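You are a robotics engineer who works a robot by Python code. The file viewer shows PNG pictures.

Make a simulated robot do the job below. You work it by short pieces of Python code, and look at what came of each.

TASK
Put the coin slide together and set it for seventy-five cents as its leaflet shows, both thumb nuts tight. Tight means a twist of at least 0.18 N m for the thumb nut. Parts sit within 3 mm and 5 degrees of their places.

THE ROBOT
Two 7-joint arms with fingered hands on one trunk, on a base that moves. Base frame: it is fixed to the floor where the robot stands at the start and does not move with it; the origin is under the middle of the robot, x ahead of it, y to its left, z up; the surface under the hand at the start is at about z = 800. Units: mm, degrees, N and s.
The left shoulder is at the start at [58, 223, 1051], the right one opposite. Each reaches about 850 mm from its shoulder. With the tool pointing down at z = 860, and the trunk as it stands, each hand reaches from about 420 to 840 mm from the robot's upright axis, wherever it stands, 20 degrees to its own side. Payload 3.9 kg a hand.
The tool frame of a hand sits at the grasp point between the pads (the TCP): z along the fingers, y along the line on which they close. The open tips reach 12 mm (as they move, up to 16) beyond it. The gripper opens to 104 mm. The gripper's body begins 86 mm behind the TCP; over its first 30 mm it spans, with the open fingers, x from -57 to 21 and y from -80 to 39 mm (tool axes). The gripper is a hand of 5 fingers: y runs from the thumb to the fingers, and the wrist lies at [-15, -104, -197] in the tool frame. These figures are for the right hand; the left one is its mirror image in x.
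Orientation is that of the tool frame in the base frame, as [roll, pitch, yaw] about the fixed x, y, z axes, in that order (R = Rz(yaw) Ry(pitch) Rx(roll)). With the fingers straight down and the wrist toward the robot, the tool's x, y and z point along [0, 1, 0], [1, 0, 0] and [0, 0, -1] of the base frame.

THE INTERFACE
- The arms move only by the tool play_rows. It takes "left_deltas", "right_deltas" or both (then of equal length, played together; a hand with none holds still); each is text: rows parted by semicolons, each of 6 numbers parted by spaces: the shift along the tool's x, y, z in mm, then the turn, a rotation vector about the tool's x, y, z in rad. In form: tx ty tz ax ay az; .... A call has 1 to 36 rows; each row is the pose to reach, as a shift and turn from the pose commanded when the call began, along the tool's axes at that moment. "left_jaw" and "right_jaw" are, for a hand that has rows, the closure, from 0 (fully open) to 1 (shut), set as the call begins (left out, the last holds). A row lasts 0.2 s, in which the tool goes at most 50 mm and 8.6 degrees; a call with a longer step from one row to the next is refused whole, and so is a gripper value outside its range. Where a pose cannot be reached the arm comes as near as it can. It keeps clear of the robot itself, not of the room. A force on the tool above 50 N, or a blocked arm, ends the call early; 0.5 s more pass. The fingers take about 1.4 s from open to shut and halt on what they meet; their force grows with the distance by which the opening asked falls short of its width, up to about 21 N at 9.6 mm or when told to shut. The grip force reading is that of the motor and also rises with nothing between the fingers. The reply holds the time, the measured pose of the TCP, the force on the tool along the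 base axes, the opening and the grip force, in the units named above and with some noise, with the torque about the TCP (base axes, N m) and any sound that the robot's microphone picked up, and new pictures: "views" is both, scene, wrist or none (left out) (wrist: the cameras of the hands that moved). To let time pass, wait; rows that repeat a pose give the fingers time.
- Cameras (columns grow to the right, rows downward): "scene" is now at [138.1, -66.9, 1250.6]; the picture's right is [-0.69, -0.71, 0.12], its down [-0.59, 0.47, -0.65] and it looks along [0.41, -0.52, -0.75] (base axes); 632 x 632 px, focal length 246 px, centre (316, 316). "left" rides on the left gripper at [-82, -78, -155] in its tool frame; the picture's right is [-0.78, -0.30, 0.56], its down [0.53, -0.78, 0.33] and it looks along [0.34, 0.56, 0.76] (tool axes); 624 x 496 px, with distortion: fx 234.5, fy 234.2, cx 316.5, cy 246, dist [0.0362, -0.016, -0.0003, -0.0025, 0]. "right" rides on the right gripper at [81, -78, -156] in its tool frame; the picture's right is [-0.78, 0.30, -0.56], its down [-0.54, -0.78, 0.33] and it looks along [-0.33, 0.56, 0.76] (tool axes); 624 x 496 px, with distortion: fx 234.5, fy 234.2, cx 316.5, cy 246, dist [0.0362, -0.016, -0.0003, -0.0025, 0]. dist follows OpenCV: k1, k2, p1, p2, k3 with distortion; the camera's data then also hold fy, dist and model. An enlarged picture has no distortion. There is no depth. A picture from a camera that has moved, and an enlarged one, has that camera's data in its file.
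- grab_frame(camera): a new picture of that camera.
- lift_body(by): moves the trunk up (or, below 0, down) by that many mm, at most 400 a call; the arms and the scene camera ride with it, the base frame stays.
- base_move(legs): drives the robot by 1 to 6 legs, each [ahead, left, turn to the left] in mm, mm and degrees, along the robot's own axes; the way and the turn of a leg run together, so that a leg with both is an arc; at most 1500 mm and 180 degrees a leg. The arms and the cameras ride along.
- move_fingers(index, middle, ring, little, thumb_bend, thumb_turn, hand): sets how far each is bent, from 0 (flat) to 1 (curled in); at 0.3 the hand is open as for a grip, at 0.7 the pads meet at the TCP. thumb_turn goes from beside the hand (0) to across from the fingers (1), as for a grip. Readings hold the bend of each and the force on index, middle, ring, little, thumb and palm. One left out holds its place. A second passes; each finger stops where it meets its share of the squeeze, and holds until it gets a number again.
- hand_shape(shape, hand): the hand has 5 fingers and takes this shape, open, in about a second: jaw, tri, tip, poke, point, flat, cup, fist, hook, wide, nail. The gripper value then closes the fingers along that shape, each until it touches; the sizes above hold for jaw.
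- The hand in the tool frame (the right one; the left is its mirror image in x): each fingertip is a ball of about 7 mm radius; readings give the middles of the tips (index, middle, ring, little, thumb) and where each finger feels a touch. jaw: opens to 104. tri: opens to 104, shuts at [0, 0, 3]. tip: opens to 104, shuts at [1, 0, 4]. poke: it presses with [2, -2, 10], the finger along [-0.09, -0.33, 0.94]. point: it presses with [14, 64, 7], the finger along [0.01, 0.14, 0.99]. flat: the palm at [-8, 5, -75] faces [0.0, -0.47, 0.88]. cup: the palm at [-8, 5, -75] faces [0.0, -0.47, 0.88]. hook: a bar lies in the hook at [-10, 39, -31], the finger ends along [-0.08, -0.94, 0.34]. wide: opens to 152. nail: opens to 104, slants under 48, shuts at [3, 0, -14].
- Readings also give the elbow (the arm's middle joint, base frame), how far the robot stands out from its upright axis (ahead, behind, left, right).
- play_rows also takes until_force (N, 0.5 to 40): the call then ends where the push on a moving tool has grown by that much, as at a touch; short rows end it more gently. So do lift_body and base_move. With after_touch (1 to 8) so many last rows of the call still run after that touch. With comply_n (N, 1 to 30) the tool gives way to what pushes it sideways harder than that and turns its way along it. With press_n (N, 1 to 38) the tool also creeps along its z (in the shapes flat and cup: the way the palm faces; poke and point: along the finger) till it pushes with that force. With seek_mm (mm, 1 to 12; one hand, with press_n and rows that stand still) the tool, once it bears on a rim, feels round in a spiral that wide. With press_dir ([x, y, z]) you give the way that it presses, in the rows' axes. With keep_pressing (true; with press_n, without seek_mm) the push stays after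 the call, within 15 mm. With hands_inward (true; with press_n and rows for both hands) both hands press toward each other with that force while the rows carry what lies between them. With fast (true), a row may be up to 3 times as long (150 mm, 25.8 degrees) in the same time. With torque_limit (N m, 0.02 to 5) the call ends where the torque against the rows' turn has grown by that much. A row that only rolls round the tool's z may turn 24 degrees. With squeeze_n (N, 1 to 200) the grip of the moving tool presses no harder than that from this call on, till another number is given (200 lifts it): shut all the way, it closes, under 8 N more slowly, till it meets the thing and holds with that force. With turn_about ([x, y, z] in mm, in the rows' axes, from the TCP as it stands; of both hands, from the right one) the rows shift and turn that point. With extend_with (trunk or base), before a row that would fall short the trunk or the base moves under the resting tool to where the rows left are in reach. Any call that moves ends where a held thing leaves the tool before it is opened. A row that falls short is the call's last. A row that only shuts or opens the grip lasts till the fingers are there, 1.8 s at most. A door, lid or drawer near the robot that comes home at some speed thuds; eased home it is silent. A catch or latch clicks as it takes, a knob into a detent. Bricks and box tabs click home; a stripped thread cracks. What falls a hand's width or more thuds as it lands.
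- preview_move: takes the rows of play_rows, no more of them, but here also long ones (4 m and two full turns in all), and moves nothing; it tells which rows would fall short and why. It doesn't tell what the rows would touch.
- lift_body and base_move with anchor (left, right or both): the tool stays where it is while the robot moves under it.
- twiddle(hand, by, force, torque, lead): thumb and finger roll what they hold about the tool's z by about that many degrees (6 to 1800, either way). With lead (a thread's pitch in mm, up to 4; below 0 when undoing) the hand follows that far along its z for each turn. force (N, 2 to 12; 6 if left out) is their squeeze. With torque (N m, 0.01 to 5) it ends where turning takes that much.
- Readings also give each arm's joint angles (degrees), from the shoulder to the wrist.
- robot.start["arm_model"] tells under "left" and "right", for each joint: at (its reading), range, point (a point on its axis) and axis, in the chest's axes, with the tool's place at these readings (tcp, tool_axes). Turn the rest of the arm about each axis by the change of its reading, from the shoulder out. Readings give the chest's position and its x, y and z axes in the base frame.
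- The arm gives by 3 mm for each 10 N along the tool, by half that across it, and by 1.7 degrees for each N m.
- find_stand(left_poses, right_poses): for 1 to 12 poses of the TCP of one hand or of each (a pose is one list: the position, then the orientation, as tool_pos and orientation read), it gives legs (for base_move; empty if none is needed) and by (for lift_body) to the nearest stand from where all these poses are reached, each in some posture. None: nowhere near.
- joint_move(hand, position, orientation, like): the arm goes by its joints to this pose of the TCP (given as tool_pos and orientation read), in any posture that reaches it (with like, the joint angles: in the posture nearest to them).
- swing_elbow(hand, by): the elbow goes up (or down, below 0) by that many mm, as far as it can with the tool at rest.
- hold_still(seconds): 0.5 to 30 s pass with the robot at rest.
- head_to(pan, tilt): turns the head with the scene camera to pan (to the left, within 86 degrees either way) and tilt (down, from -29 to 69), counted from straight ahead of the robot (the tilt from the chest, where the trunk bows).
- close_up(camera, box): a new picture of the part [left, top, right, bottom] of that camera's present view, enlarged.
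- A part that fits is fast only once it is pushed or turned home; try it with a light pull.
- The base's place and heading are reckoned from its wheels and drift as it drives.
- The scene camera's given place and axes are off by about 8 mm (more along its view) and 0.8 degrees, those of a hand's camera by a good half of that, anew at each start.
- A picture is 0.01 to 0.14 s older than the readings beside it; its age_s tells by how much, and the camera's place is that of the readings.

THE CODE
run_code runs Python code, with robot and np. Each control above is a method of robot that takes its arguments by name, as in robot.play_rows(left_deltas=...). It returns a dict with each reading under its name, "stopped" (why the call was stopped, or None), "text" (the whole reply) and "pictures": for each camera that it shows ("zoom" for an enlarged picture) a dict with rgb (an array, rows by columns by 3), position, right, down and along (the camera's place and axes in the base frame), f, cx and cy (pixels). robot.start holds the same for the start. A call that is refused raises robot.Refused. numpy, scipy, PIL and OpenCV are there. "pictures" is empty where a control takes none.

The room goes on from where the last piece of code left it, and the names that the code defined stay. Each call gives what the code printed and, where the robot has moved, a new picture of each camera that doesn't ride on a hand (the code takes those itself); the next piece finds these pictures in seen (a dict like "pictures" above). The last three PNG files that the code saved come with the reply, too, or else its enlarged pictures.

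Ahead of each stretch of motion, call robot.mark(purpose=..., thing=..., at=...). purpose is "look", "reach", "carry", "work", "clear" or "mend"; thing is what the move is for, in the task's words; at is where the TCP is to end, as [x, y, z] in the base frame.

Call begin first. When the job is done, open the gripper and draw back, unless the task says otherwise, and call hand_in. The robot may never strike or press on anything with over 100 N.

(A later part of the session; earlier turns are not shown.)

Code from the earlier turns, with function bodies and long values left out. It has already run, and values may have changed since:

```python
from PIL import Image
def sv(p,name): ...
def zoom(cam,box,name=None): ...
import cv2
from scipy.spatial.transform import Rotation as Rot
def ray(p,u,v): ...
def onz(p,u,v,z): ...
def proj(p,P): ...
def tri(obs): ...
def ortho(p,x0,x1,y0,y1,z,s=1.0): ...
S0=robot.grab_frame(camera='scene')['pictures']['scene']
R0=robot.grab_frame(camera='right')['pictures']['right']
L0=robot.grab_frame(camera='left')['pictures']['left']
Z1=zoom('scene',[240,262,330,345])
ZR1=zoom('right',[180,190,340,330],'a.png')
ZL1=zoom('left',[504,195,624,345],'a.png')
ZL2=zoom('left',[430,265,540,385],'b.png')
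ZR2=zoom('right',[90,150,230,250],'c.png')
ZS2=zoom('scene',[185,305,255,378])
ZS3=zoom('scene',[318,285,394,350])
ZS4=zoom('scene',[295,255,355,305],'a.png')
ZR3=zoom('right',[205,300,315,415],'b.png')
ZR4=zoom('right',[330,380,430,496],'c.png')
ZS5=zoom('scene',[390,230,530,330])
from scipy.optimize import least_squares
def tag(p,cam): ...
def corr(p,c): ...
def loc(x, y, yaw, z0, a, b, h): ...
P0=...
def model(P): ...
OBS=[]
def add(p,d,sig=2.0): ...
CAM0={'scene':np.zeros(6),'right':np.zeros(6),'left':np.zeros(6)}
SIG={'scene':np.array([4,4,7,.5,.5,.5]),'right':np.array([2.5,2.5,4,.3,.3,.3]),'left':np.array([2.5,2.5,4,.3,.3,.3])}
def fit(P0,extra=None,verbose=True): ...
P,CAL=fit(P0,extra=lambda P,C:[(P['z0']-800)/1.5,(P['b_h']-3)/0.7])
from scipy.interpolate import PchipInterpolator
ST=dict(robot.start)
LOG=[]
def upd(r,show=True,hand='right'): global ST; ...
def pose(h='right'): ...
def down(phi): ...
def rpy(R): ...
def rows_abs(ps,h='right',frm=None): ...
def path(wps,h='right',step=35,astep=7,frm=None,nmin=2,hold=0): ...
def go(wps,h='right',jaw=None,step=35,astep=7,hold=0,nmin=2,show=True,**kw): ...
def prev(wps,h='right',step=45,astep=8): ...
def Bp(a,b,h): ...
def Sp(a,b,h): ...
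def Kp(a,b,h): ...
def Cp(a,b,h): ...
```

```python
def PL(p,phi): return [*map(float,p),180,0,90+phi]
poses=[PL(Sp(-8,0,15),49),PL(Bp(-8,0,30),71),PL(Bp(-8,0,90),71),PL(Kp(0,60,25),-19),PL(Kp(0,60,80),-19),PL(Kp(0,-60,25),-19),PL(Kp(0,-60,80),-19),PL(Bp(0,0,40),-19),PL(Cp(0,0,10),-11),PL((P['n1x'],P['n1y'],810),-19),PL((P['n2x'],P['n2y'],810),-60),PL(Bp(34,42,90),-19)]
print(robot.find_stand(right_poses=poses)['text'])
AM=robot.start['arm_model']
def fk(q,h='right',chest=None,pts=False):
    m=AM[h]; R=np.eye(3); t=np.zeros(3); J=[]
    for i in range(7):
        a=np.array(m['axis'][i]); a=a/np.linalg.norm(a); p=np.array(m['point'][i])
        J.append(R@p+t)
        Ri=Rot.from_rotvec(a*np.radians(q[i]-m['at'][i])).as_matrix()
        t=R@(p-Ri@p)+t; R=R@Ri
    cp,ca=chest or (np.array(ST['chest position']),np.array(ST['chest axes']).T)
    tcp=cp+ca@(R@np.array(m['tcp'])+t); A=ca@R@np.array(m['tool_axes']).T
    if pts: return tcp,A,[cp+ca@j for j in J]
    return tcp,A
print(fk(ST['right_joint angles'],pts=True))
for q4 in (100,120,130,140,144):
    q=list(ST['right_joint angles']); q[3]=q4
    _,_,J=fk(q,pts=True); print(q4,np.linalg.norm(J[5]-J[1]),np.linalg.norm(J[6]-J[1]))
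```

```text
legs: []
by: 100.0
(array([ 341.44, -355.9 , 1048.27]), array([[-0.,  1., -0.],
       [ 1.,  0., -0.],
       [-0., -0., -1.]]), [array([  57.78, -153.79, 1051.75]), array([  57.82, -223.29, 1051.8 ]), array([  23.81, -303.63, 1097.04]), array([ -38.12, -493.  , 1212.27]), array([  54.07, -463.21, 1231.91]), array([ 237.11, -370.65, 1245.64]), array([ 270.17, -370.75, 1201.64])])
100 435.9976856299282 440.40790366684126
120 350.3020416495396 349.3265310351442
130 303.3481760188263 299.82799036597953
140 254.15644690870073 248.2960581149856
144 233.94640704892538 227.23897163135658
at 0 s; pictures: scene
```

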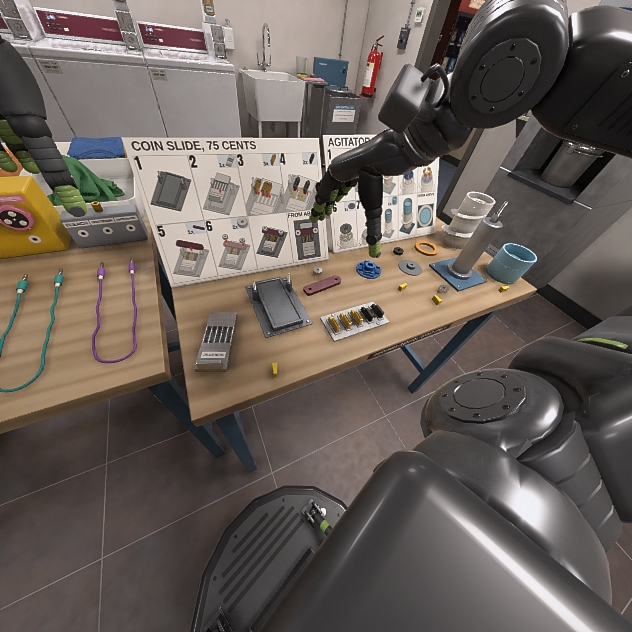

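```python
g=Sp(-8,0,12)
robot.mark(purpose='reach',thing='slide',at=[float(v) for v in g])
upd(robot.hand_shape(shape='tri',hand='right'))
print(ST['right_bend'])
r=go([(Sp(-8,0,60),down(P['syaw']+90))],jaw=0.2,step=40,astep=7,views='wrist')
print(ST['right_bend'],ST['chest position'],ST['left_tool_pos'])
def grab(cam,name=None):
    p=tag(robot.grab_frame(camera=cam)['pictures'][cam],cam)
    if name: sv(p,name)
    return p
R1=grab('right','a.png'); L1=grab('left','b.png')
```

```text
t 0.9 stop: None | pos [342.5, -358.9, 1045.7] ori [180.0, 0.0, 89.9] F [0.4, 0.5, -0.5] T [0.01, -0.01, 0.01] w 102.1 gf 0.1 ff [0.1, 0.0, 0.0, 0.1, 0.1, 0.0]
   tips [[8.0, 57.6, 2.9], [-8.8, 59.4, 4.5], [-24.8, -7.4, -50.3], [-36.4, -10.5, -56.2], [0.2, -58.9, 2.1]] q [46.6, 125.2, -10.2, 130.1, 113.3, -61.2, 30.8]
[0.31, 0.3, 0.92, 0.92, 0.3, 0.97]
t 3.9 stop: None | pos [456.2, -161.0, 861.5] ori [179.7, 0.0, 139.4] F [-0.2, -0.3, 1.4] T [-0.01, 0.05, -0.04] w 83.9 gf 0.0 ff [0.1, 0.0, 0.0, 0.1, 0.1, 0.1]
   tips [[7.9, 49.1, 4.2], [-8.4, 49.6, 3.8], [-25.1, -6.8, -54.9], [-37.1, -9.2, -62.2], [-0.1, -49.5, 2.9]] q [-32.7, 135.0, 31.0, 122.2, 100.7, -20.6, 12.1]
    ["right joints allow a turn about the tool's z of: [0.0, 0.0]"]
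[0.38, 0.38, 0.95, 0.96, 0.38, 0.98] [20.5, -2.9, 1058.4] [497.3, -81.4, 1118.2]
at 4 s; pictures: scene, a.png, b.png
```

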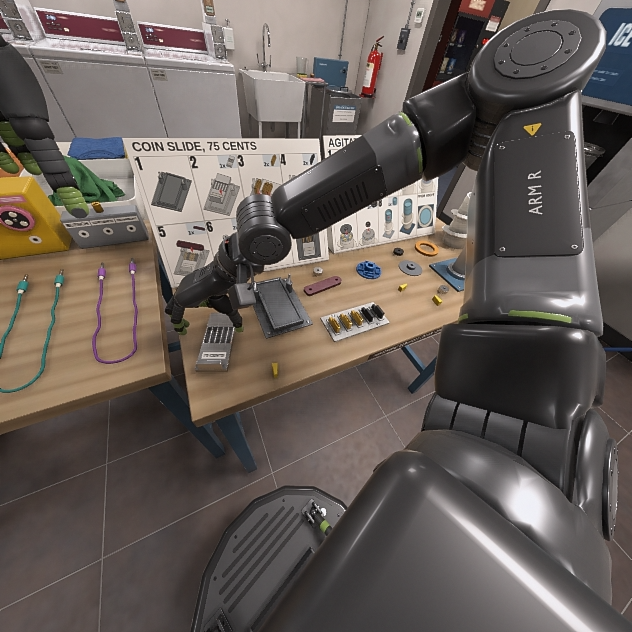

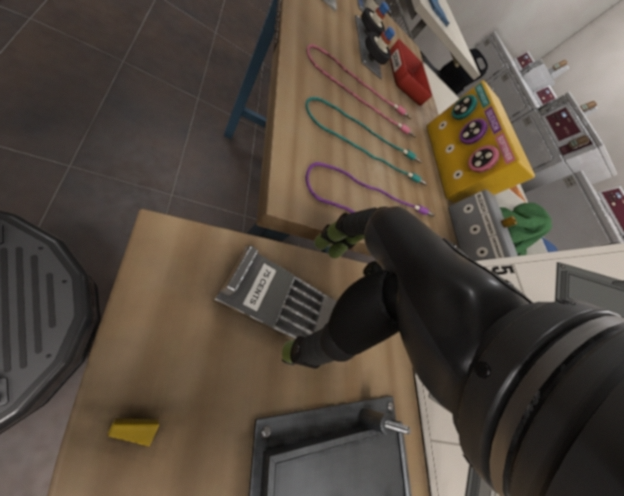

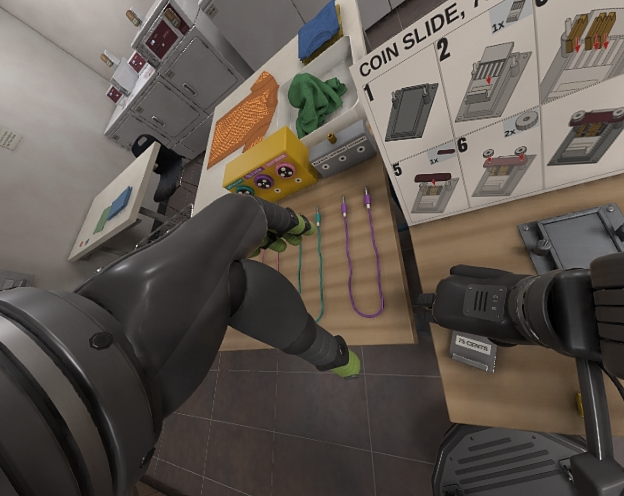

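```python
def zoom(cam,box,name=None):
    r=robot.close_up(camera=cam,box=[int(b) for b in box]); z=tag(r['pictures']['zoom'],cam)
    if name: sv(z,name)
    return z
A1=zoom('right',[205,235,345,350],'a.png')
A2=zoom('right',[240,370,420,496],'b.png')
m=model(P)
for nm,A in (('A1',A1),('A2',A2)):
    q=corr(A,CAL['right'])
    print(nm,{k:np.round(proj(q,v)[0]).tolist() for k,v in m.items() if (0<proj(q,v)[0]).all() and (proj(q,v)[0]<[624,496]).all()})
```

```text
A1 {'stNL': [181.0, 49.0], 'sbNL': [168.0, 62.0], 'ssNL': [389.0, 177.0], 'slNL': [255.0, 123.0], 'shNL': [199.0, 47.0], 'stNR': [45.0, 273.0], 'sbNR': [35.0, 280.0], 'ssNR': [295.0, 399.0], 'slNR': [164.0, 298.0], 'shNR': [93.0, 225.0], 'sbFL': [610.0, 330.0], 'ssFL': [523.0, 259.0], 'slFL': [307.0, 154.0], 'shFL': [229.0, 65.0], 'ssFR': [454.0, 479.0], 'slFR': [223.0, 329.0], 'shFR': [128.0, 243.0]}
A2 {'bpNL': [51.0, 204.0], 'bsNL': [86.0, 243.0], 'brNL': [98.0, 330.0], 'bpFL': [525.0, 124.0], 'bsFL': [516.0, 158.0], 'brFL': [555.0, 212.0], 'stFR': [337.0, 2.0], 'sbFR': [318.0, 1.0], 'studL': [579.0, 241.0]}
at 4 s; pictures: a.png, b.png
```

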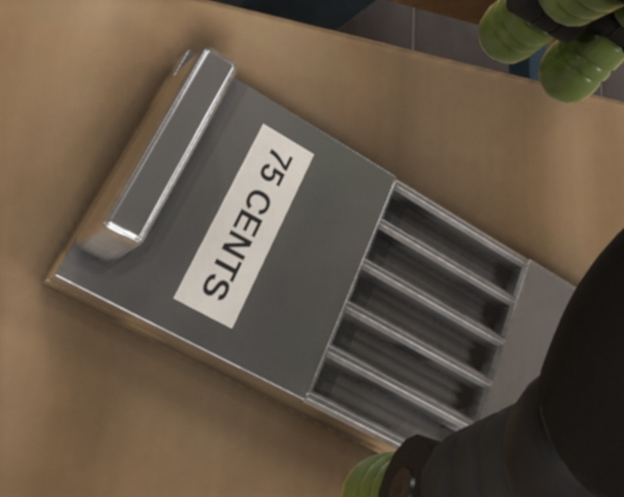

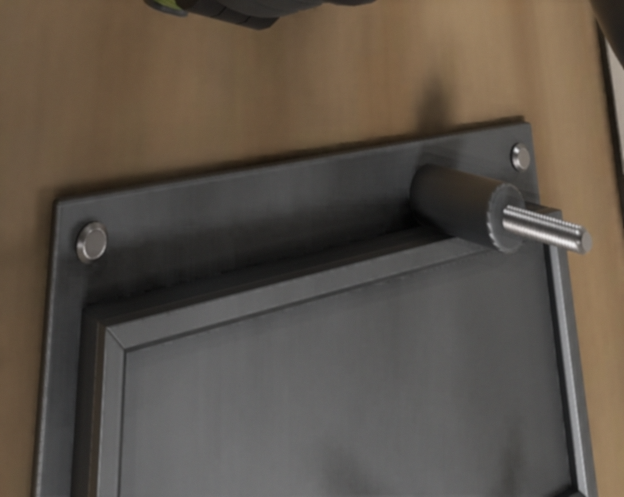

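```python
add(A1,dict(stNL=(189,51),stNR=(54,275),sbNR=(45,283),ssNL=(396,180),ssNR=(305,398),ssFL=(529,260),slNL=(264,124),slFL=(313,155),slFR=(232,328),slNR=(174,298),shNL=(207,48),shFL=(235,66),shNR=(104,224),shFR=(140,241)),2)
add(A2,dict(bpNL=(58,201),bsNL=(93,243),brNL=(105,327),bpFL=(531,123),bsFL=(522,157),studL=(586,241),brFL=(560,210)),2)
P,CAL=fit(P0,extra=lambda P,C:[(P['z0']-800)/5,(P['b_h']-3)/0.7])
def tipsw(h='right',st=None):
    st=st or ST
    p=np.array(st[h+'_tool_pos']); R=Rot.from_euler('xyz',st[h+'_orientation'],degrees=True)
    return p+R.apply(np.array(st[h+'_fingertips']))
print(tipsw()); print(proj(corr(A1,CAL['right']),tipsw()))
def draw(p,pts,name,r=3,col=(255,0,0),cal=True,lines=()):
    q=corr(p,CAL[p['cam']]) if cal else p
    im=p['rgb'].copy()
    for u in proj(q,pts):
        cv2.circle(im,(int(round(u[0]*16)),int(round(u[1]*16))),int(r*16),col,1,cv2.LINE_AA,4)
    for l in lines:
        uv=proj(q,l); cv2.polylines(im,[np.round(uv*16).astype(np.int32)],False,(0,255,255),1,cv2.LINE_AA,4)
    Image.fromarray(im).save(name)
def box(cam,pt,half,ref=None):
    p=ref or grab(cam); u=proj(corr(p,CAL[cam]),pt)[0]
    H,W=p['rgb'].shape[:2]; hw=half; hh=half*H/W
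    u[0]=np.clip(u[0],hw,W-hw); u[1]=np.clip(u[1],hh,H-hh)
    return [round(u[0]-hw),round(u[1]-hh),round(u[0]+hw),round(u[1]+hh)]
def look(cam,pt,half,name=None): return zoom(cam,box(cam,pt,half),name)
A3=look('scene',pose()[0],50); draw(A3,tipsw(),'a.png',r=18)
A4=look('right',tipsw()[0],52); draw(A4,tipsw(),'b.png',r=45)
A5=look('right',tipsw()[4],52); draw(A5,tipsw(),'c.png',r=55)
```

```text
z0=798.5(2.6) bx=468.2(1.6) by=-326.0(1.4) byaw=-19.2(0.2) b_L=83.5(0.4) b_W=55.6(0.3) b_h=2.1(0.7) b_sa=75.0(0.4) b_sb=47.1(0.3) b_sh=4.3(0.8) b_ua=33.7(0.6) b_ub=42.2(0.2) b_uh=58.4(0.9) b_rL=76.3(0.4) b_rW=34.7(0.2) b_rh=16.1(0.8) sx=464.0(1.5) sy=-168.0(1.2) syaw=-40.9(0.2) s_L=70.2(0.3) s_W=28.4(0.2) s_h=9.1(0.6) s_f=31.7(0.3) s_n=-11.6(0.3) s_lf=-33.0(0.3) s_ln=-47.1(0.3) s_lw=22.2(0.2) s_hf=-62.1(0.3) s_hn=-69.3(0.4) s_hw=21.3(0.2) s_hh=28.2(0.6) rx=313.1(1.5) ry=-436.7(1.3) ryaw=-19.2(0.3) r_L=35.8(0.4) r_W=76.2(0.4) r_h=3.3(1.4) r_p=30.2(0.2) i_n=-19.8(0.5) i_f=7.7(0.5) i_t=20.2(0.5) i_w=3.3(0.1) i_h=26.2(1.3) i_th=17.2(1.3) cx=446.4(2.1) cy=-463.6(2.0) cyaw=-10.9(0.5) c_h=7.3(2.0) n1x=493.2(2.7) n1y=-487.9(2.7) n2x=222.2(2.3) n2y=-718.2(3.5) n_h=12.4(2.6)
{'scene': array([-2.05, -0.48, 14.08, -0.41, -0.16,  0.42]), 'right': array([ 0.02, -1.14, -6.45,  0.13,  0.1 ,  0.06]), 'left': array([-0.34,  0.22,  2.44, -0.19, -0.38,  0.22])}
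rms 0.5446879793576581
[('left', 'brFR', [-3.4, 4.3]), ('right', 'studL', [1.3, -4.7]), ('scene', 'sbNL', [4.4, 2.6])]
[[ 482.17 -118.56  857.56]
 [ 494.87 -128.79  857.96]
 [ 470.65 -182.72  916.36]
 [ 478.17 -192.38  923.65]
 [ 424.07 -198.64  858.34]]
[[514.18  26.48]
 [571.67  63.42]
 [794.96 284.47]
 [883.91 327.25]
 [388.9  502.01]]
at 4 s; pictures: a.png, b.png, c.png
```

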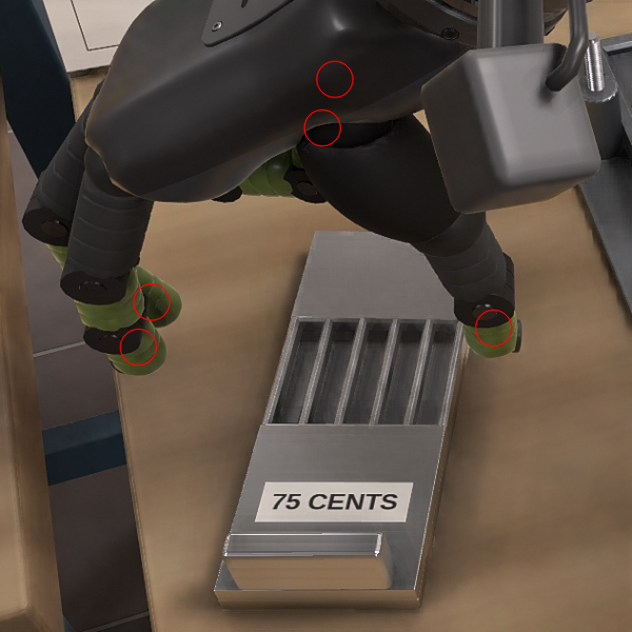

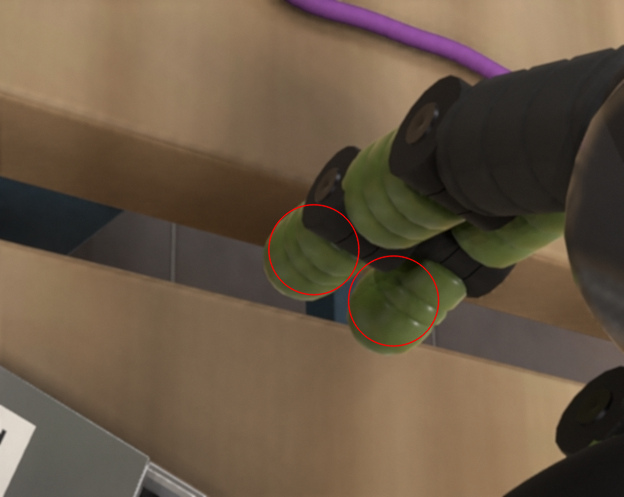

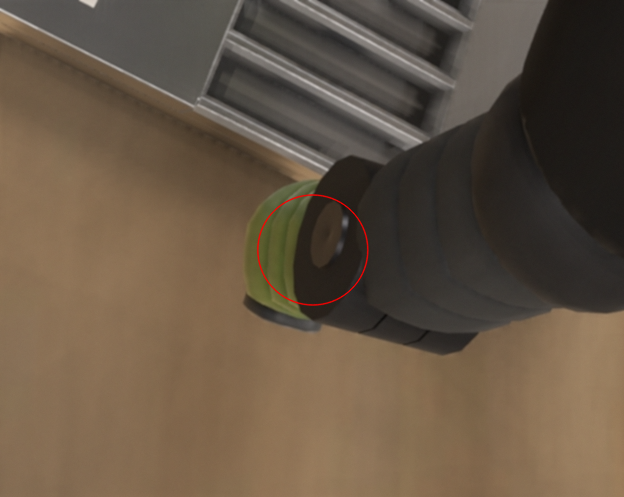

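```python
Rs=down(P['syaw']+90)
r=go([(Sp(-8,0,17),Rs)],jaw=0.32,step=20)
r=go([(Sp(-8,0,7),Rs)],step=1.5,until_force=2.0)
print(tipsw())
A1=look('right',Sp(-20,0,9),70,'a.png')
A3=look('scene',Sp(-8,0,9),50,'b.png')
```

```text
t 5.1 stop: None | pos [454.6, -162.9, 815.1] ori [-179.6, -0.1, 139.0] F [0.3, 0.2, -0.2] T [0.05, -0.01, 0.0] w 72.2 gf 0.1 ff [0.0, 0.0, 0.0, 0.0, 0.1, 0.0]
   tips [[9.2, 41.5, 4.1], [-8.7, 41.4, 4.2], [-25.1, -6.8, -54.9], [-35.6, -9.1, -62.1], [-1.1, -43.9, 4.0]] q [-40.6, 133.8, 32.7, 122.0, 84.4, -19.7, 23.9]
    ["right joints allow a turn about the tool's z of: [0.0, 0.0]"]
t 6.8 stop: stopped in row 6 (right hand): the force on the tool changed by as much as was asked; the commanded pose now lies on the row's line, as far along as the tool got | pos [458.5, -163.1, 811.9] ori [-179.9, -0.2, 139.1] F [-1.1, -0.8, 1.5] T [0.02, -0.01, 0.0] w 72.2 gf 0.1 ff [0.1, 0.9, 0.0, 0.0, 0.0, 0.1]
   tips [[9.2, 41.5, 4.1], [-8.7, 41.4, 4.2], [-25.1, -6.8, -54.9], [-35.6, -9.1, -62.1], [-1.1, -43.9, 4.0]] q [-41.4, 133.9, 32.7, 121.4, 83.3, -19.0, 24.4]
    ["right joints allow a turn about the tool's z of: [0.0, 0.0]", "stopped in row 6 (right hand): the force on the tool changed by as much as was asked; the commanded pose now lies on the row's line, as far along as the tool got"]
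[[ 478.7  -125.7   807.76]
 [ 492.17 -137.5   807.6 ]
 [ 473.23 -184.73  866.72]
 [ 479.68 -193.35  873.89]
 [ 430.57 -197.    807.97]]
at 7 s; pictures: scene, a.png, b.png
```

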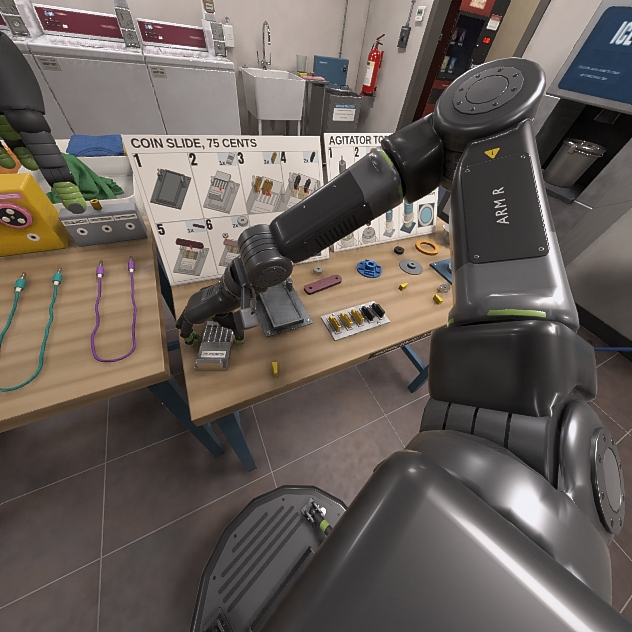

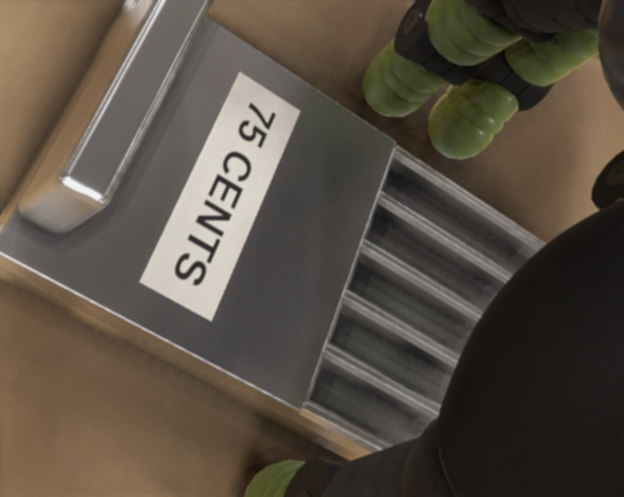

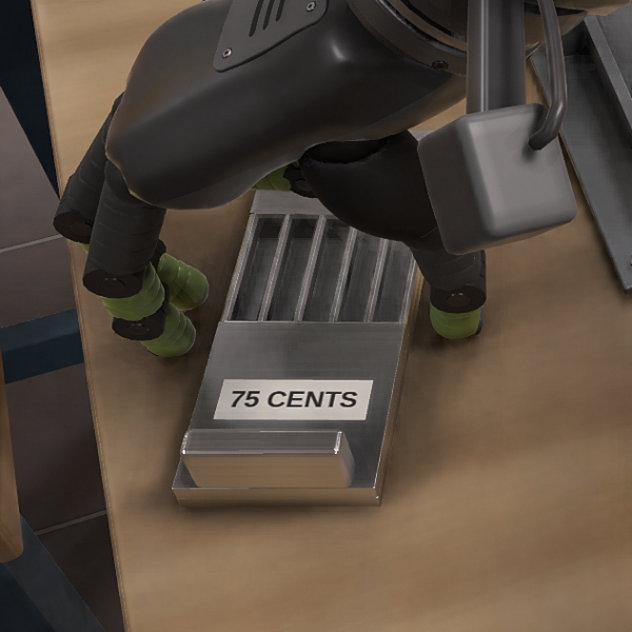

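```python
r=upd(robot.play_rows(right_deltas='0 0 -0.4 0 0 0; 0 0 -0.4 0 0 0',right_jaw=1.0))
print(tipsw())
A1=look('right',Sp(-20,0,9),80,'a.png')
A3=look('scene',Sp(-8,0,9),50,'b.png')
```

```text
t 8.7 stop: None | pos [458.7, -163.5, 812.0] ori [-179.8, -0.2, 139.1] F [1.7, 0.5, 0.6] T [0.03, -0.03, -0.01] w 47.3 gf 20.9 ff [10.3, 11.7, 0.1, 0.0, 20.8, 0.0]
   tips [[9.7, 31.0, 3.4], [-8.4, 30.3, 3.2], [-25.3, -7.2, -62.2], [-35.6, -7.9, -67.0], [0.9, -35.3, 3.3]] q [-41.3, 133.9, 32.6, 121.4, 83.6, -19.0, 24.1]
    ["right joints allow a turn about the tool's z of: [0.0, 0.0]"]
[[ 471.65 -133.72  808.53]
 [ 484.87 -146.1   808.66]
 [ 473.42 -185.49  874.14]
 [ 480.77 -192.76  878.9 ]
 [ 434.89 -189.59  808.83]]
at 9 s; pictures: scene, a.png, b.png
```

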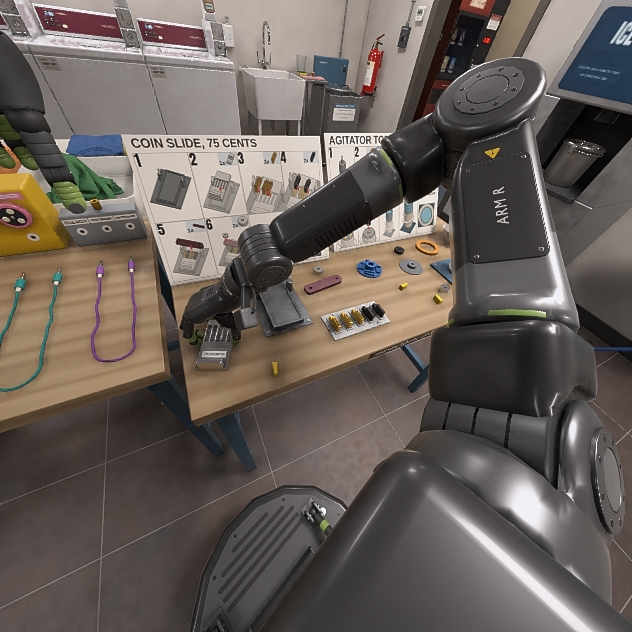

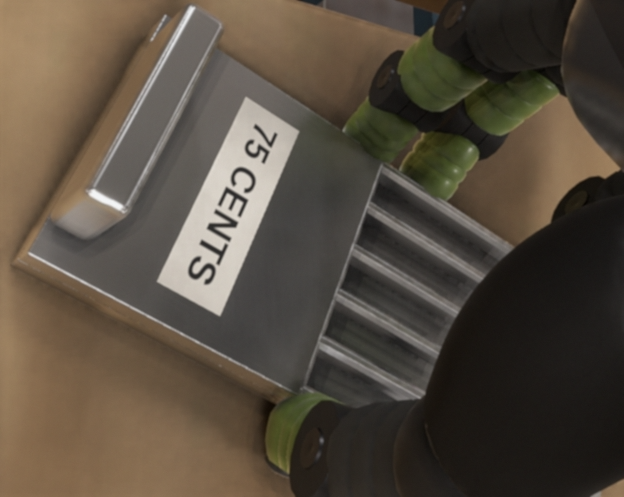

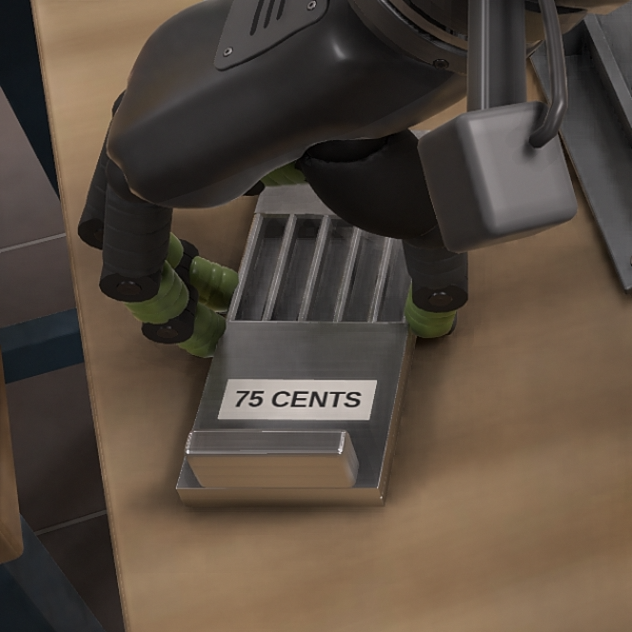

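```python
robot.mark(purpose='carry',thing='slide',at=[float(v) for v in Bp(-8,0,26)])
p,R=pose()
r=go([(p+[0,0,35],R)],step=8)
A1=zoom('right',[205,215,365,342],'a.png')
A3=look('scene',pose()[0],50,'b.png')
```

```text
t 10.4 stop: None | pos [458.0, -162.7, 848.1] ori [-179.8, -0.2, 139.1] F [-0.4, -0.5, -2.5] T [0.03, 0.02, 0.01] w 46.9 gf 20.5 ff [10.0, 10.7, 0.1, 0.0, 20.7, 0.0]
   tips [[9.7, 31.0, 3.4], [-8.4, 30.3, 3.2], [-24.7, -3.9, -65.4], [-37.1, -5.0, -71.3], [0.9, -35.3, 3.3]] q [-36.4, 132.5, 34.4, 121.9, 95.1, -23.2, 15.5]
    ["right joints allow a turn about the tool's z of: [0.0, 0.0]"]
at 10 s; pictures: scene, a.png, b.png
```

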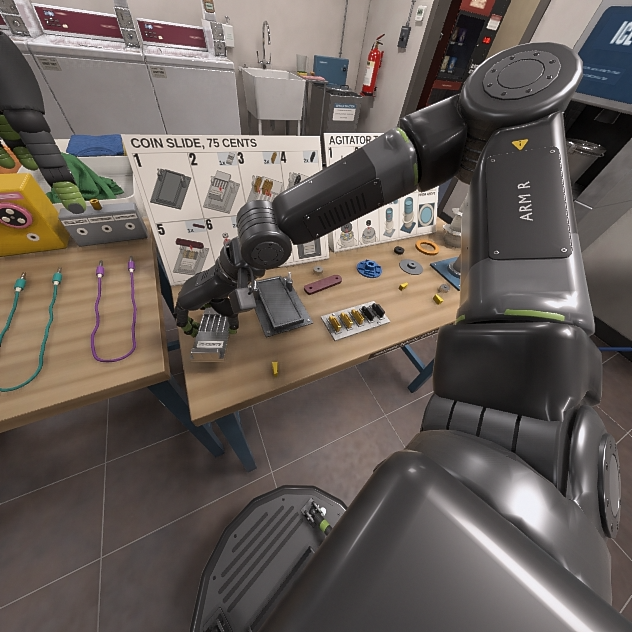

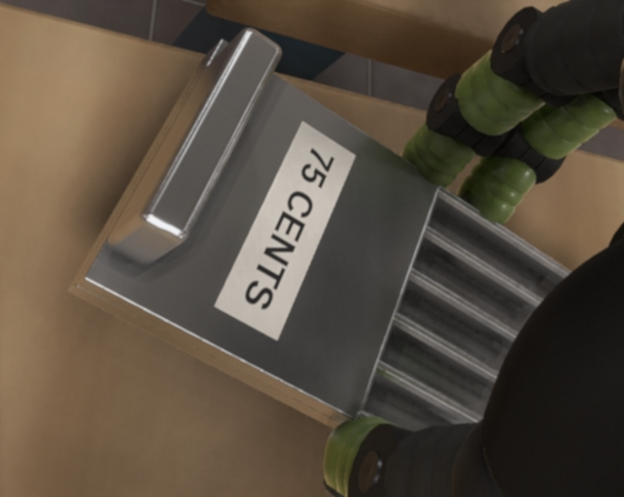

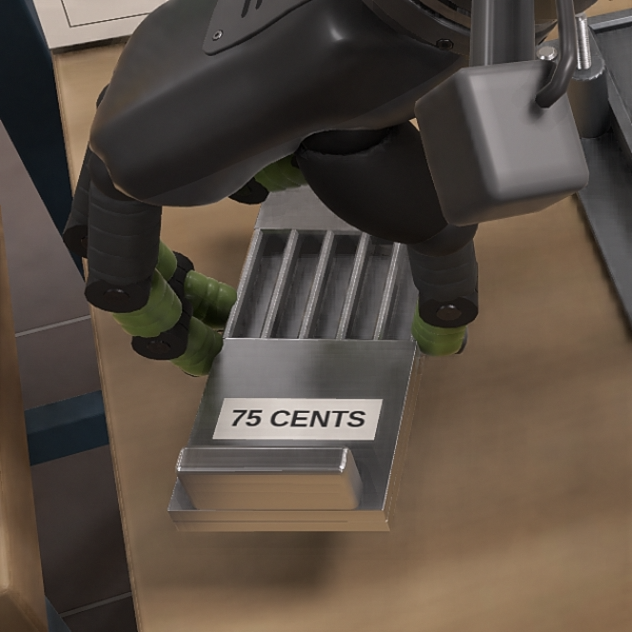

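```python
EX=lambda P,C:[(P['z0']-800.3)/0.5,(P['b_h']-3)/0.7]
P,CAL=fit(P0,extra=EX)
def local_pts(prefixes,x,y,yaw):
    Q=dict(P); Q[x]=0;Q[y]=0;Q[yaw]=0;Q['z0']=0
    return {k:v for k,v in model(Q).items() if k[:2] in prefixes}
SL=local_pts(('st','sb','ss','sl','sh'),'sx','sy','syaw')
def pnp(L,views,p0,R0_,prior=None,verbose=True):
    qs=[(corr(p,CAL[p['cam']]),d) for p,d in views]
    def res(x):
        R=Rot.from_rotvec(np.radians(x[3:]))*R0_; r=[]
        for q,d in qs:
            r+=list((proj(q,[p0+x[:3]+R.apply(L[k]) for k in d])-np.array(list(d.values()))).ravel()/2)
        if prior is not None: r+=list(x/np.array(prior))
        return np.array(r)
    s=least_squares(res,np.zeros(6),loss='soft_l1',f_scale=2)
    sd=np.sqrt(np.diag(np.linalg.inv(s.jac.T@s.jac)))
    p=p0+s.x[:3]; R=Rot.from_rotvec(np.radians(s.x[3:]))*R0_
    if verbose: print('pnp',p,rpy(R),'sd',sd,'rms px',2*np.sqrt(np.mean(s.fun**2)))
    return p,R
vR=(A1,dict(stNL=(222,39),stNR=(84,279),sbNR=(70,290),ssNL=(438,189),ssNR=(357,417),slNL=(303,121),slFL=(356,155),slFR=(278,340),slNR=(214,306),shNL=(246,28),shFL=(281,47),shNR=(143,216),shFR=(185,236)))
vS=(A3,dict(stNL=(168,510),stNR=(385,513),sbNL=(175,528),sbNR=(388,530),ssNL=(221,338),ssNR=(421,341),ssFL=(255,228),slFL=(223,398),slFR=(381,399),slNR=(376,440),slNL=(213,439),shFL=(181,448),shFR=(350,448),shNR=(346,472),shNL=(176,471)))
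Rz=lambda a: Rot.from_euler('z',a,degrees=True)
for v in ([vR],[vS],[vR,vS]):
    ps,Rsl=pnp(SL,v,Sp(0,0,36),Rz(P['syaw']))
p,R=pose(); inh=(R.inv().apply(ps-p),R.inv()*Rsl); print(inh[0],rpy(inh[1]))
def hand_for(pobj,Robj,inh):
    R=Robj*inh[1].inv(); return pobj-R.apply(inh[0]),R
print(hand_for(Bp(0,0,25),Rz(P['byaw']),inh)[0],rpy(hand_for(Bp(0,0,25),Rz(P['byaw']),inh)[1]))
```

```text
z0=800.2(0.5) bx=467.6(1.4) by=-325.9(1.3) byaw=-19.2(0.2) b_L=83.4(0.4) b_W=55.5(0.3) b_h=2.1(0.7) b_sa=74.9(0.4) b_sb=47.0(0.2) b_sh=4.2(0.8) b_ua=33.7(0.6) b_ub=42.1(0.2) b_uh=58.2(0.9) b_rL=76.2(0.4) b_rW=34.6(0.2) b_rh=16.0(0.8) sx=463.5(1.2) sy=-168.1(1.2) syaw=-40.9(0.2) s_L=70.1(0.3) s_W=28.3(0.2) s_h=9.0(0.6) s_f=31.6(0.3) s_n=-11.6(0.3) s_lf=-33.0(0.3) s_ln=-47.1(0.3) s_lw=22.1(0.2) s_hf=-62.0(0.3) s_hn=-69.3(0.3) s_hw=21.3(0.2) s_hh=28.1(0.6) rx=312.7(1.4) ry=-436.4(1.3) ryaw=-19.2(0.3) r_L=35.7(0.4) r_W=76.1(0.4) r_h=3.3(1.4) r_p=30.2(0.2) i_n=-19.7(0.5) i_f=7.7(0.5) i_t=20.2(0.5) i_w=3.3(0.1) i_h=26.1(1.3) i_th=17.1(1.3) cx=445.9(2.0) cy=-463.4(2.0) cyaw=-10.9(0.5) c_h=7.2(2.0) n1x=492.6(2.6) n1y=-487.6(2.7) n2x=221.8(2.2) n2y=-717.9(3.5) n_h=12.3(2.6)
{'scene': array([-1.98, -1.08, 13.29, -0.39, -0.13,  0.42]), 'right': array([ 0.38, -1.59, -7.62,  0.1 ,  0.12,  0.05]), 'left': array([-0.74,  0.26,  1.42, -0.19, -0.37,  0.22])}
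rms 0.5443300422746086
[('left', 'brFR', [-3.3, 4.2]), ('right', 'studL', [1.3, -4.6]), ('scene', 'sbNL', [4.3, 2.5])]
pnp [ 461.98 -168.96  836.94] [ -1.04   0.03 -40.63] sd [0.41 0.3  0.69 0.47 0.47 0.25] rms px 1.8028130812244918
pnp [ 459.57 -168.15  839.03] [ -0.05   0.36 -41.02] sd [1.56 0.42 1.95 0.49 0.47 0.24] rms px 1.183491282144661
pnp [ 462.43 -168.77  835.97] [ -0.41  -0.11 -40.83] sd [0.26 0.19 0.43 0.35 0.31 0.18] rms px 1.7913465639521082
[-7.36 -1.65 12.11] [179.79   0.31 179.93]
[ 461.25 -321.93  837.39] [179.79  -0.31 160.69]
at 10 s; pictures: none, as the robot has not moved
```

```python
w1=hand_for(Sp(0,0,72)+[0,-25,0],Rz(P['syaw']+3),inh)
w2=hand_for(Bp(0,12,78),Rz(P['byaw']-2),inh)
w3=hand_for(Bp(0,0,62),Rz(P['byaw']),inh)
w4=hand_for(Bp(0,0,40),Rz(P['byaw']),inh)
r=go([w1,w2,w3,w4],step=22,astep=5,hold=1)
print(w4[0],rpy(w4[1]))
R2=grab('right','a.png')
A3=look('scene',Bp(0,0,20),50,'b.png')
A4=look('left',Bp(0,0,20),60,'c.png')
```

```text
t 13.1 stop: None | pos [462.2, -325.3, 849.7] ori [179.6, -0.2, 160.6] F [-0.3, 0.4, -2.7] T [-0.01, 0.0, 0.0] w 46.8 gf 21.3 ff [10.0, 10.7, 0.1, 0.1, 20.7, 0.0]
   tips [[9.7, 31.0, 3.4], [-8.4, 30.3, 3.2], [-24.7, -3.9, -65.4], [-37.1, -5.0, -71.3], [0.4, -34.7, 3.0]] q [-43.9, 108.1, 45.6, 101.3, 130.7, -55.7, -59.2]
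    ["right joints allow a turn about the tool's z of: [200.0, -140.0]"]
[ 461.25 -321.93  852.39] [179.79  -0.31 160.69]
at 13 s; pictures: scene, a.png, b.png, c.png
```

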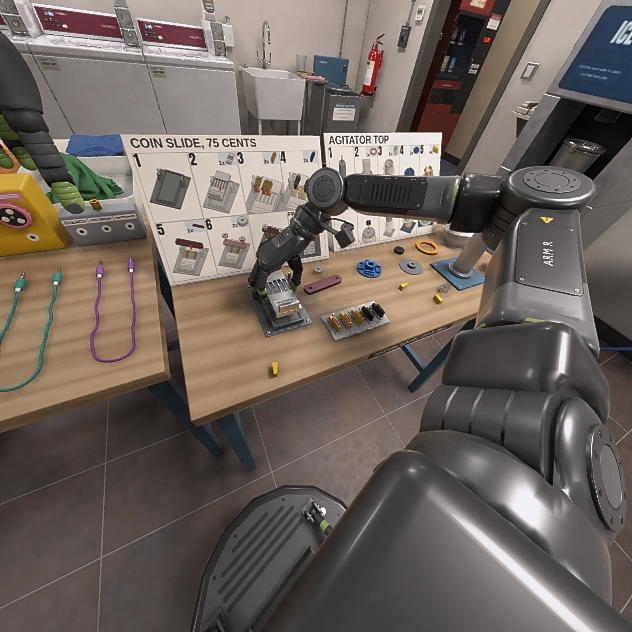

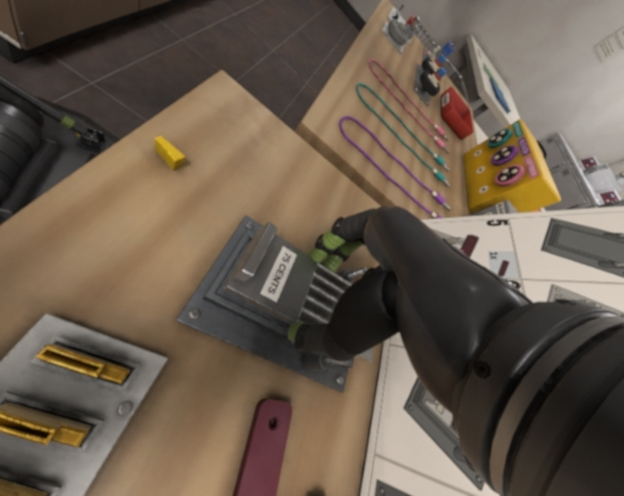

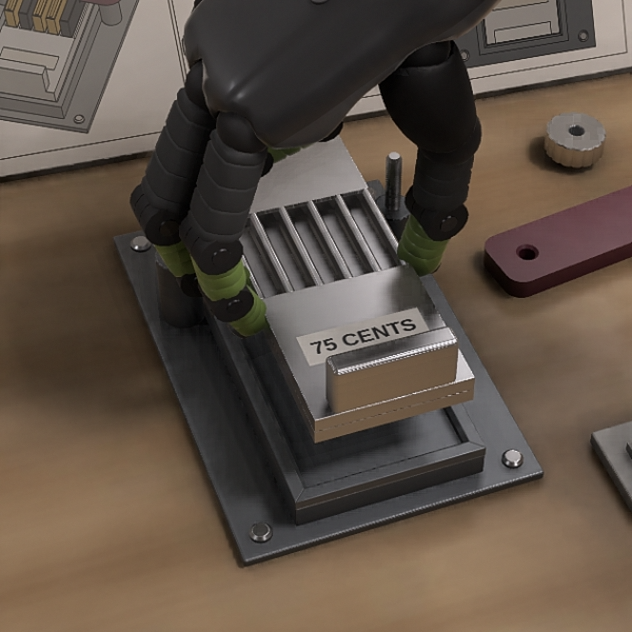

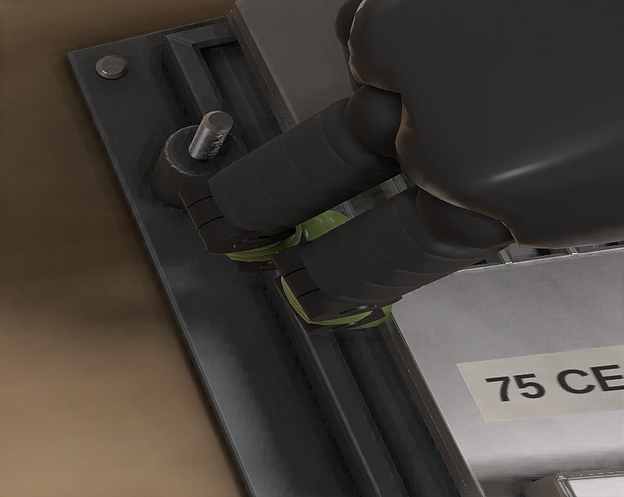

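```python
r=robot.grab_frame(camera='right'); print(r.keys(), r['text'])
# camera-in-tool from the start
def cam_in_tool(pic,st,h):
    p=np.array(st[h+'_tool_pos']); R=Rot.from_euler('xyz',st[h+'_orientation'],degrees=True)
    M=Rot.from_matrix(np.array([pic['right'],pic['down'],pic['along']]).T)
    return R.inv().apply(pic['position']-p),R.inv()*M
CT=cam_in_tool(R0,robot.start,'right'); print(CT[0],CT[1].as_matrix())
def live(pic=None):
    pic=pic or grab('right')
    M=Rot.from_matrix(np.array([pic['right'],pic['down'],pic['along']]).T); R=M*CT[1].inv()
    return pic['position']-R.apply(CT[0]),R
for i in range(3):
    p,R=live(); print(p,rpy(R))
A1=zoom('right',[170,205,370,400],'a.png')
A2=zoom('right',[0,305,180,496],'b.png')
A5=zoom('right',[220,370,360,496],'c.png')
```

```text
dict_keys(['stopped', 'text', 'taken', 'pictures']) taken
[  81.47  -77.34 -155.6 ] [[-0.78 -0.54 -0.33]
 [ 0.3  -0.78  0.56]
 [-0.56  0.33  0.76]]
[ 461.73 -325.08  851.58] [179.71  -0.23 160.58]
[ 461.73 -325.08  851.58] [179.71  -0.23 160.58]
[ 461.73 -325.08  851.58] [179.71  -0.23 160.58]
at 13 s; pictures: a.png, b.png, c.png
```

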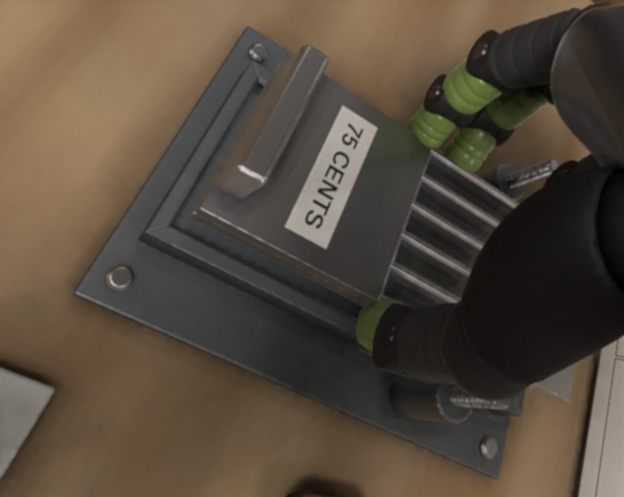

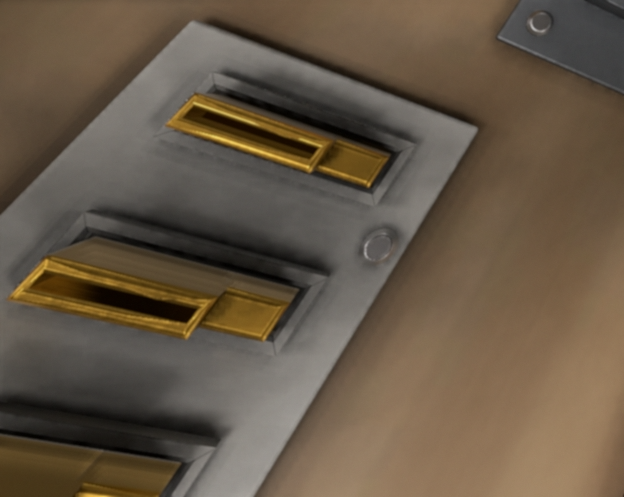

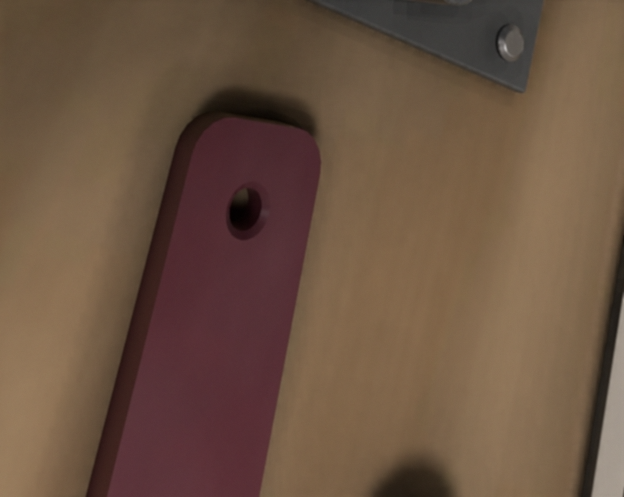

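```python
def pose(h='right'):
    if h=='right': return live()
    return np.array(ST[h+'_tool_pos'],float),Rot.from_euler('xyz',ST[h+'_orientation'],degrees=True)
add(A1,dict(bpNL=(249,26),bpNR=(76,293),bpFR=(497,479),bsNL=(258,51),bsNR=(119,277),bsFR=(489,447),brNR=(145,231),studL=(553,166)),1.5)
add(A2,dict(rpNL=(192,21),rpFL=(478,129),i0NL=(196,94),i0NR=(167,125),i0FL=(331,141),i0FR=(311,172),t0FL=(391,154),t0FR=(371,188),i1NL=(47,257),i1NR=(10,298),i1FL=(216,298),i1FR=(188,338),t1FL=(287,305),t1FR=(265,341)),4)
add(A5,dict(holeL=(248,210),bsFR=(512,42),bpFR=(524,91)),2)
add(A3,dict(bsNL=(261,531),bsNR=(513,457),bsFL=(140,243),bpNL=(244,563),bpNR=(543,475),bpFL=(114,236),brNL=(296,504),brNR=(484,448),studR=(394,156),n1=(577,131),holeL=(528,252)),2)
P,CAL=fit(P0,extra=EX)
SL=local_pts(('st','sb','ss','sl','sh'),'sx','sy','syaw')
vR=(A1,dict(stNR=(200,208),sbNR=(193,214),ssNL=(432,151),ssNR=(382,297),ssFL=(518,203),slNL=(343,106),slFL=(378,127),slFR=(327,249),slNR=(285,227),shNL=(309,45),shFL=(328,58),shNR=(238,167),shFR=(266,181),stFR=(569,400)))
vS=(A3,dict(stNL=(314,421),stNR=(475,378),sbNL=(316,443),sbNR=(473,399),ssNR=(408,264),ssFR=(364,189),slFL=(296,337),slFR=(417,306),shNL=(331,372),shNR=(459,338)))
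def inB(p): return Rz(-P['byaw']).apply(np.array(p)-Bp(0,0,0))
for v in ([vR],[vS],[vR,vS]):
    ps,Rsl=pnp(SL,v,Bp(0,0,36),Rz(P['byaw'])); print('   in base',inB(ps))
p,R=pose(); inh2=(R.inv().apply(ps-p),R.inv()*Rsl); print(inh2[0],rpy(inh2[1]))
```

```text
z0=800.2(0.5) bx=468.4(0.4) by=-325.6(0.4) byaw=-19.1(0.1) b_L=83.6(0.2) b_W=55.6(0.1) b_h=2.3(0.6) b_sa=75.2(0.2) b_sb=47.1(0.1) b_sh=4.5(0.6) b_ua=33.9(0.5) b_ub=42.1(0.2) b_uh=58.3(0.8) b_rL=76.4(0.3) b_rW=34.7(0.2) b_rh=16.1(0.7) sx=463.9(0.4) sy=-167.8(0.4) syaw=-40.7(0.1) s_L=70.2(0.2) s_W=28.4(0.1) s_h=9.0(0.5) s_f=31.7(0.3) s_n=-11.6(0.3) s_lf=-33.0(0.3) s_ln=-47.1(0.3) s_lw=22.2(0.1) s_hf=-62.1(0.3) s_hn=-69.3(0.3) s_hw=21.3(0.1) s_hh=28.0(0.6) rx=313.5(0.5) ry=-436.6(0.6) ryaw=-19.0(0.2) r_L=35.8(0.3) r_W=76.0(0.3) r_h=3.7(1.0) r_p=30.2(0.1) i_n=-19.7(0.4) i_f=7.7(0.4) i_t=20.2(0.4) i_w=3.3(0.1) i_h=26.5(0.8) i_th=17.6(0.9) cx=446.3(0.7) cy=-462.3(0.7) cyaw=-10.8(0.4) c_h=8.7(1.2) n1x=493.4(1.9) n1y=-487.0(2.1) n2x=223.5(0.9) n2y=-717.5(3.1) n_h=13.1(2.4)
{'scene': array([-0.9 , -1.13, 12.97, -0.34, -0.29,  0.3 ]), 'right': array([ 0.41, -1.4 , -7.53,  0.24,  0.14, -0.04]), 'left': array([-1.32,  0.1 ,  1.23, -0.26, -0.42,  0.08])}
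rms 0.5506019564500947
[('left', 'brFR', [-3.4, 4.3]), ('right', 'studL', [1.6, -5.0]), ('right', 'brFR', [3.0, 0.3]), ('scene', 'sbNL', [4.2, 2.2])]
pnp [ 467.53 -327.71  839.66] [ -0.67   0.46 -18.83] sd [0.51 0.37 0.81 0.63 0.57 0.27] rms px 1.5867866251781995
   in base [-0.13 -2.27 39.43]
pnp [ 462.81 -323.04  845.34] [  0.37   1.35 -18.5 ] sd [2.54 2.34 3.31 0.72 0.7  0.36] rms px 1.7546588225689774
   in base [-6.11  0.6  45.12]
pnp [ 467.53 -327.55  839.48] [ -0.37   0.58 -18.76] sd [0.22 0.24 0.36 0.46 0.35 0.2 ] rms px 1.8212889175945226
   in base [-0.18 -2.12 39.26]
[-6.33 -0.46 12.07] [179.33  -0.36 179.35]
at 13 s; pictures: none, as the robot has not moved
```

```python
w=hand_for(Bp(0,0,20),Rz(P['byaw']),inh2)
w0=hand_for(Bp(0,0,31),Rz(P['byaw']),inh2)
r=go([w0,w],step=6,astep=2,hold=1)
p,R=pose(); print(p,rpy(R),'target',w[0],rpy(w[1]))
print('slide in base',inB(p+R.apply(inh2[0])),rpy(R*inh2[1]))
A1=zoom('right',[170,190,370,350],'a.png')
A3=look('scene',Bp(-20,0,20),42,'b.png')
A4=look('left',Bp(0,0,20),60,'c.png')
```

```text
t 14.4 stop: None | pos [461.4, -320.3, 831.4] ori [179.3, 0.7, 160.2] F [-0.1, 0.7, -2.3] T [0.01, 0.01, -0.01] w 46.8 gf 20.6 ff [10.0, 10.6, 0.0, 0.0, 20.8, 0.0]
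   tips [[9.7, 31.0, 3.4], [-8.4, 30.3, 3.2], [-24.7, -3.9, -65.4], [-37.1, -5.0, -71.3], [0.4, -34.7, 3.0]] q [-45.9, 107.7, 44.7, 102.5, 129.8, -51.7, -60.1]
    ["right joints allow a turn about the tool's z of: [200.0, -140.0]"]
[ 461.19 -322.6   831.75] [179.25   0.78 160.11] target [ 462.47 -323.14  832.26] [179.32   0.35 160.25]
slide in base [-1.29  0.1  19.54] [  0.07  -0.43 -19.23]
at 14 s; pictures: scene, a.png, b.png, c.png
```

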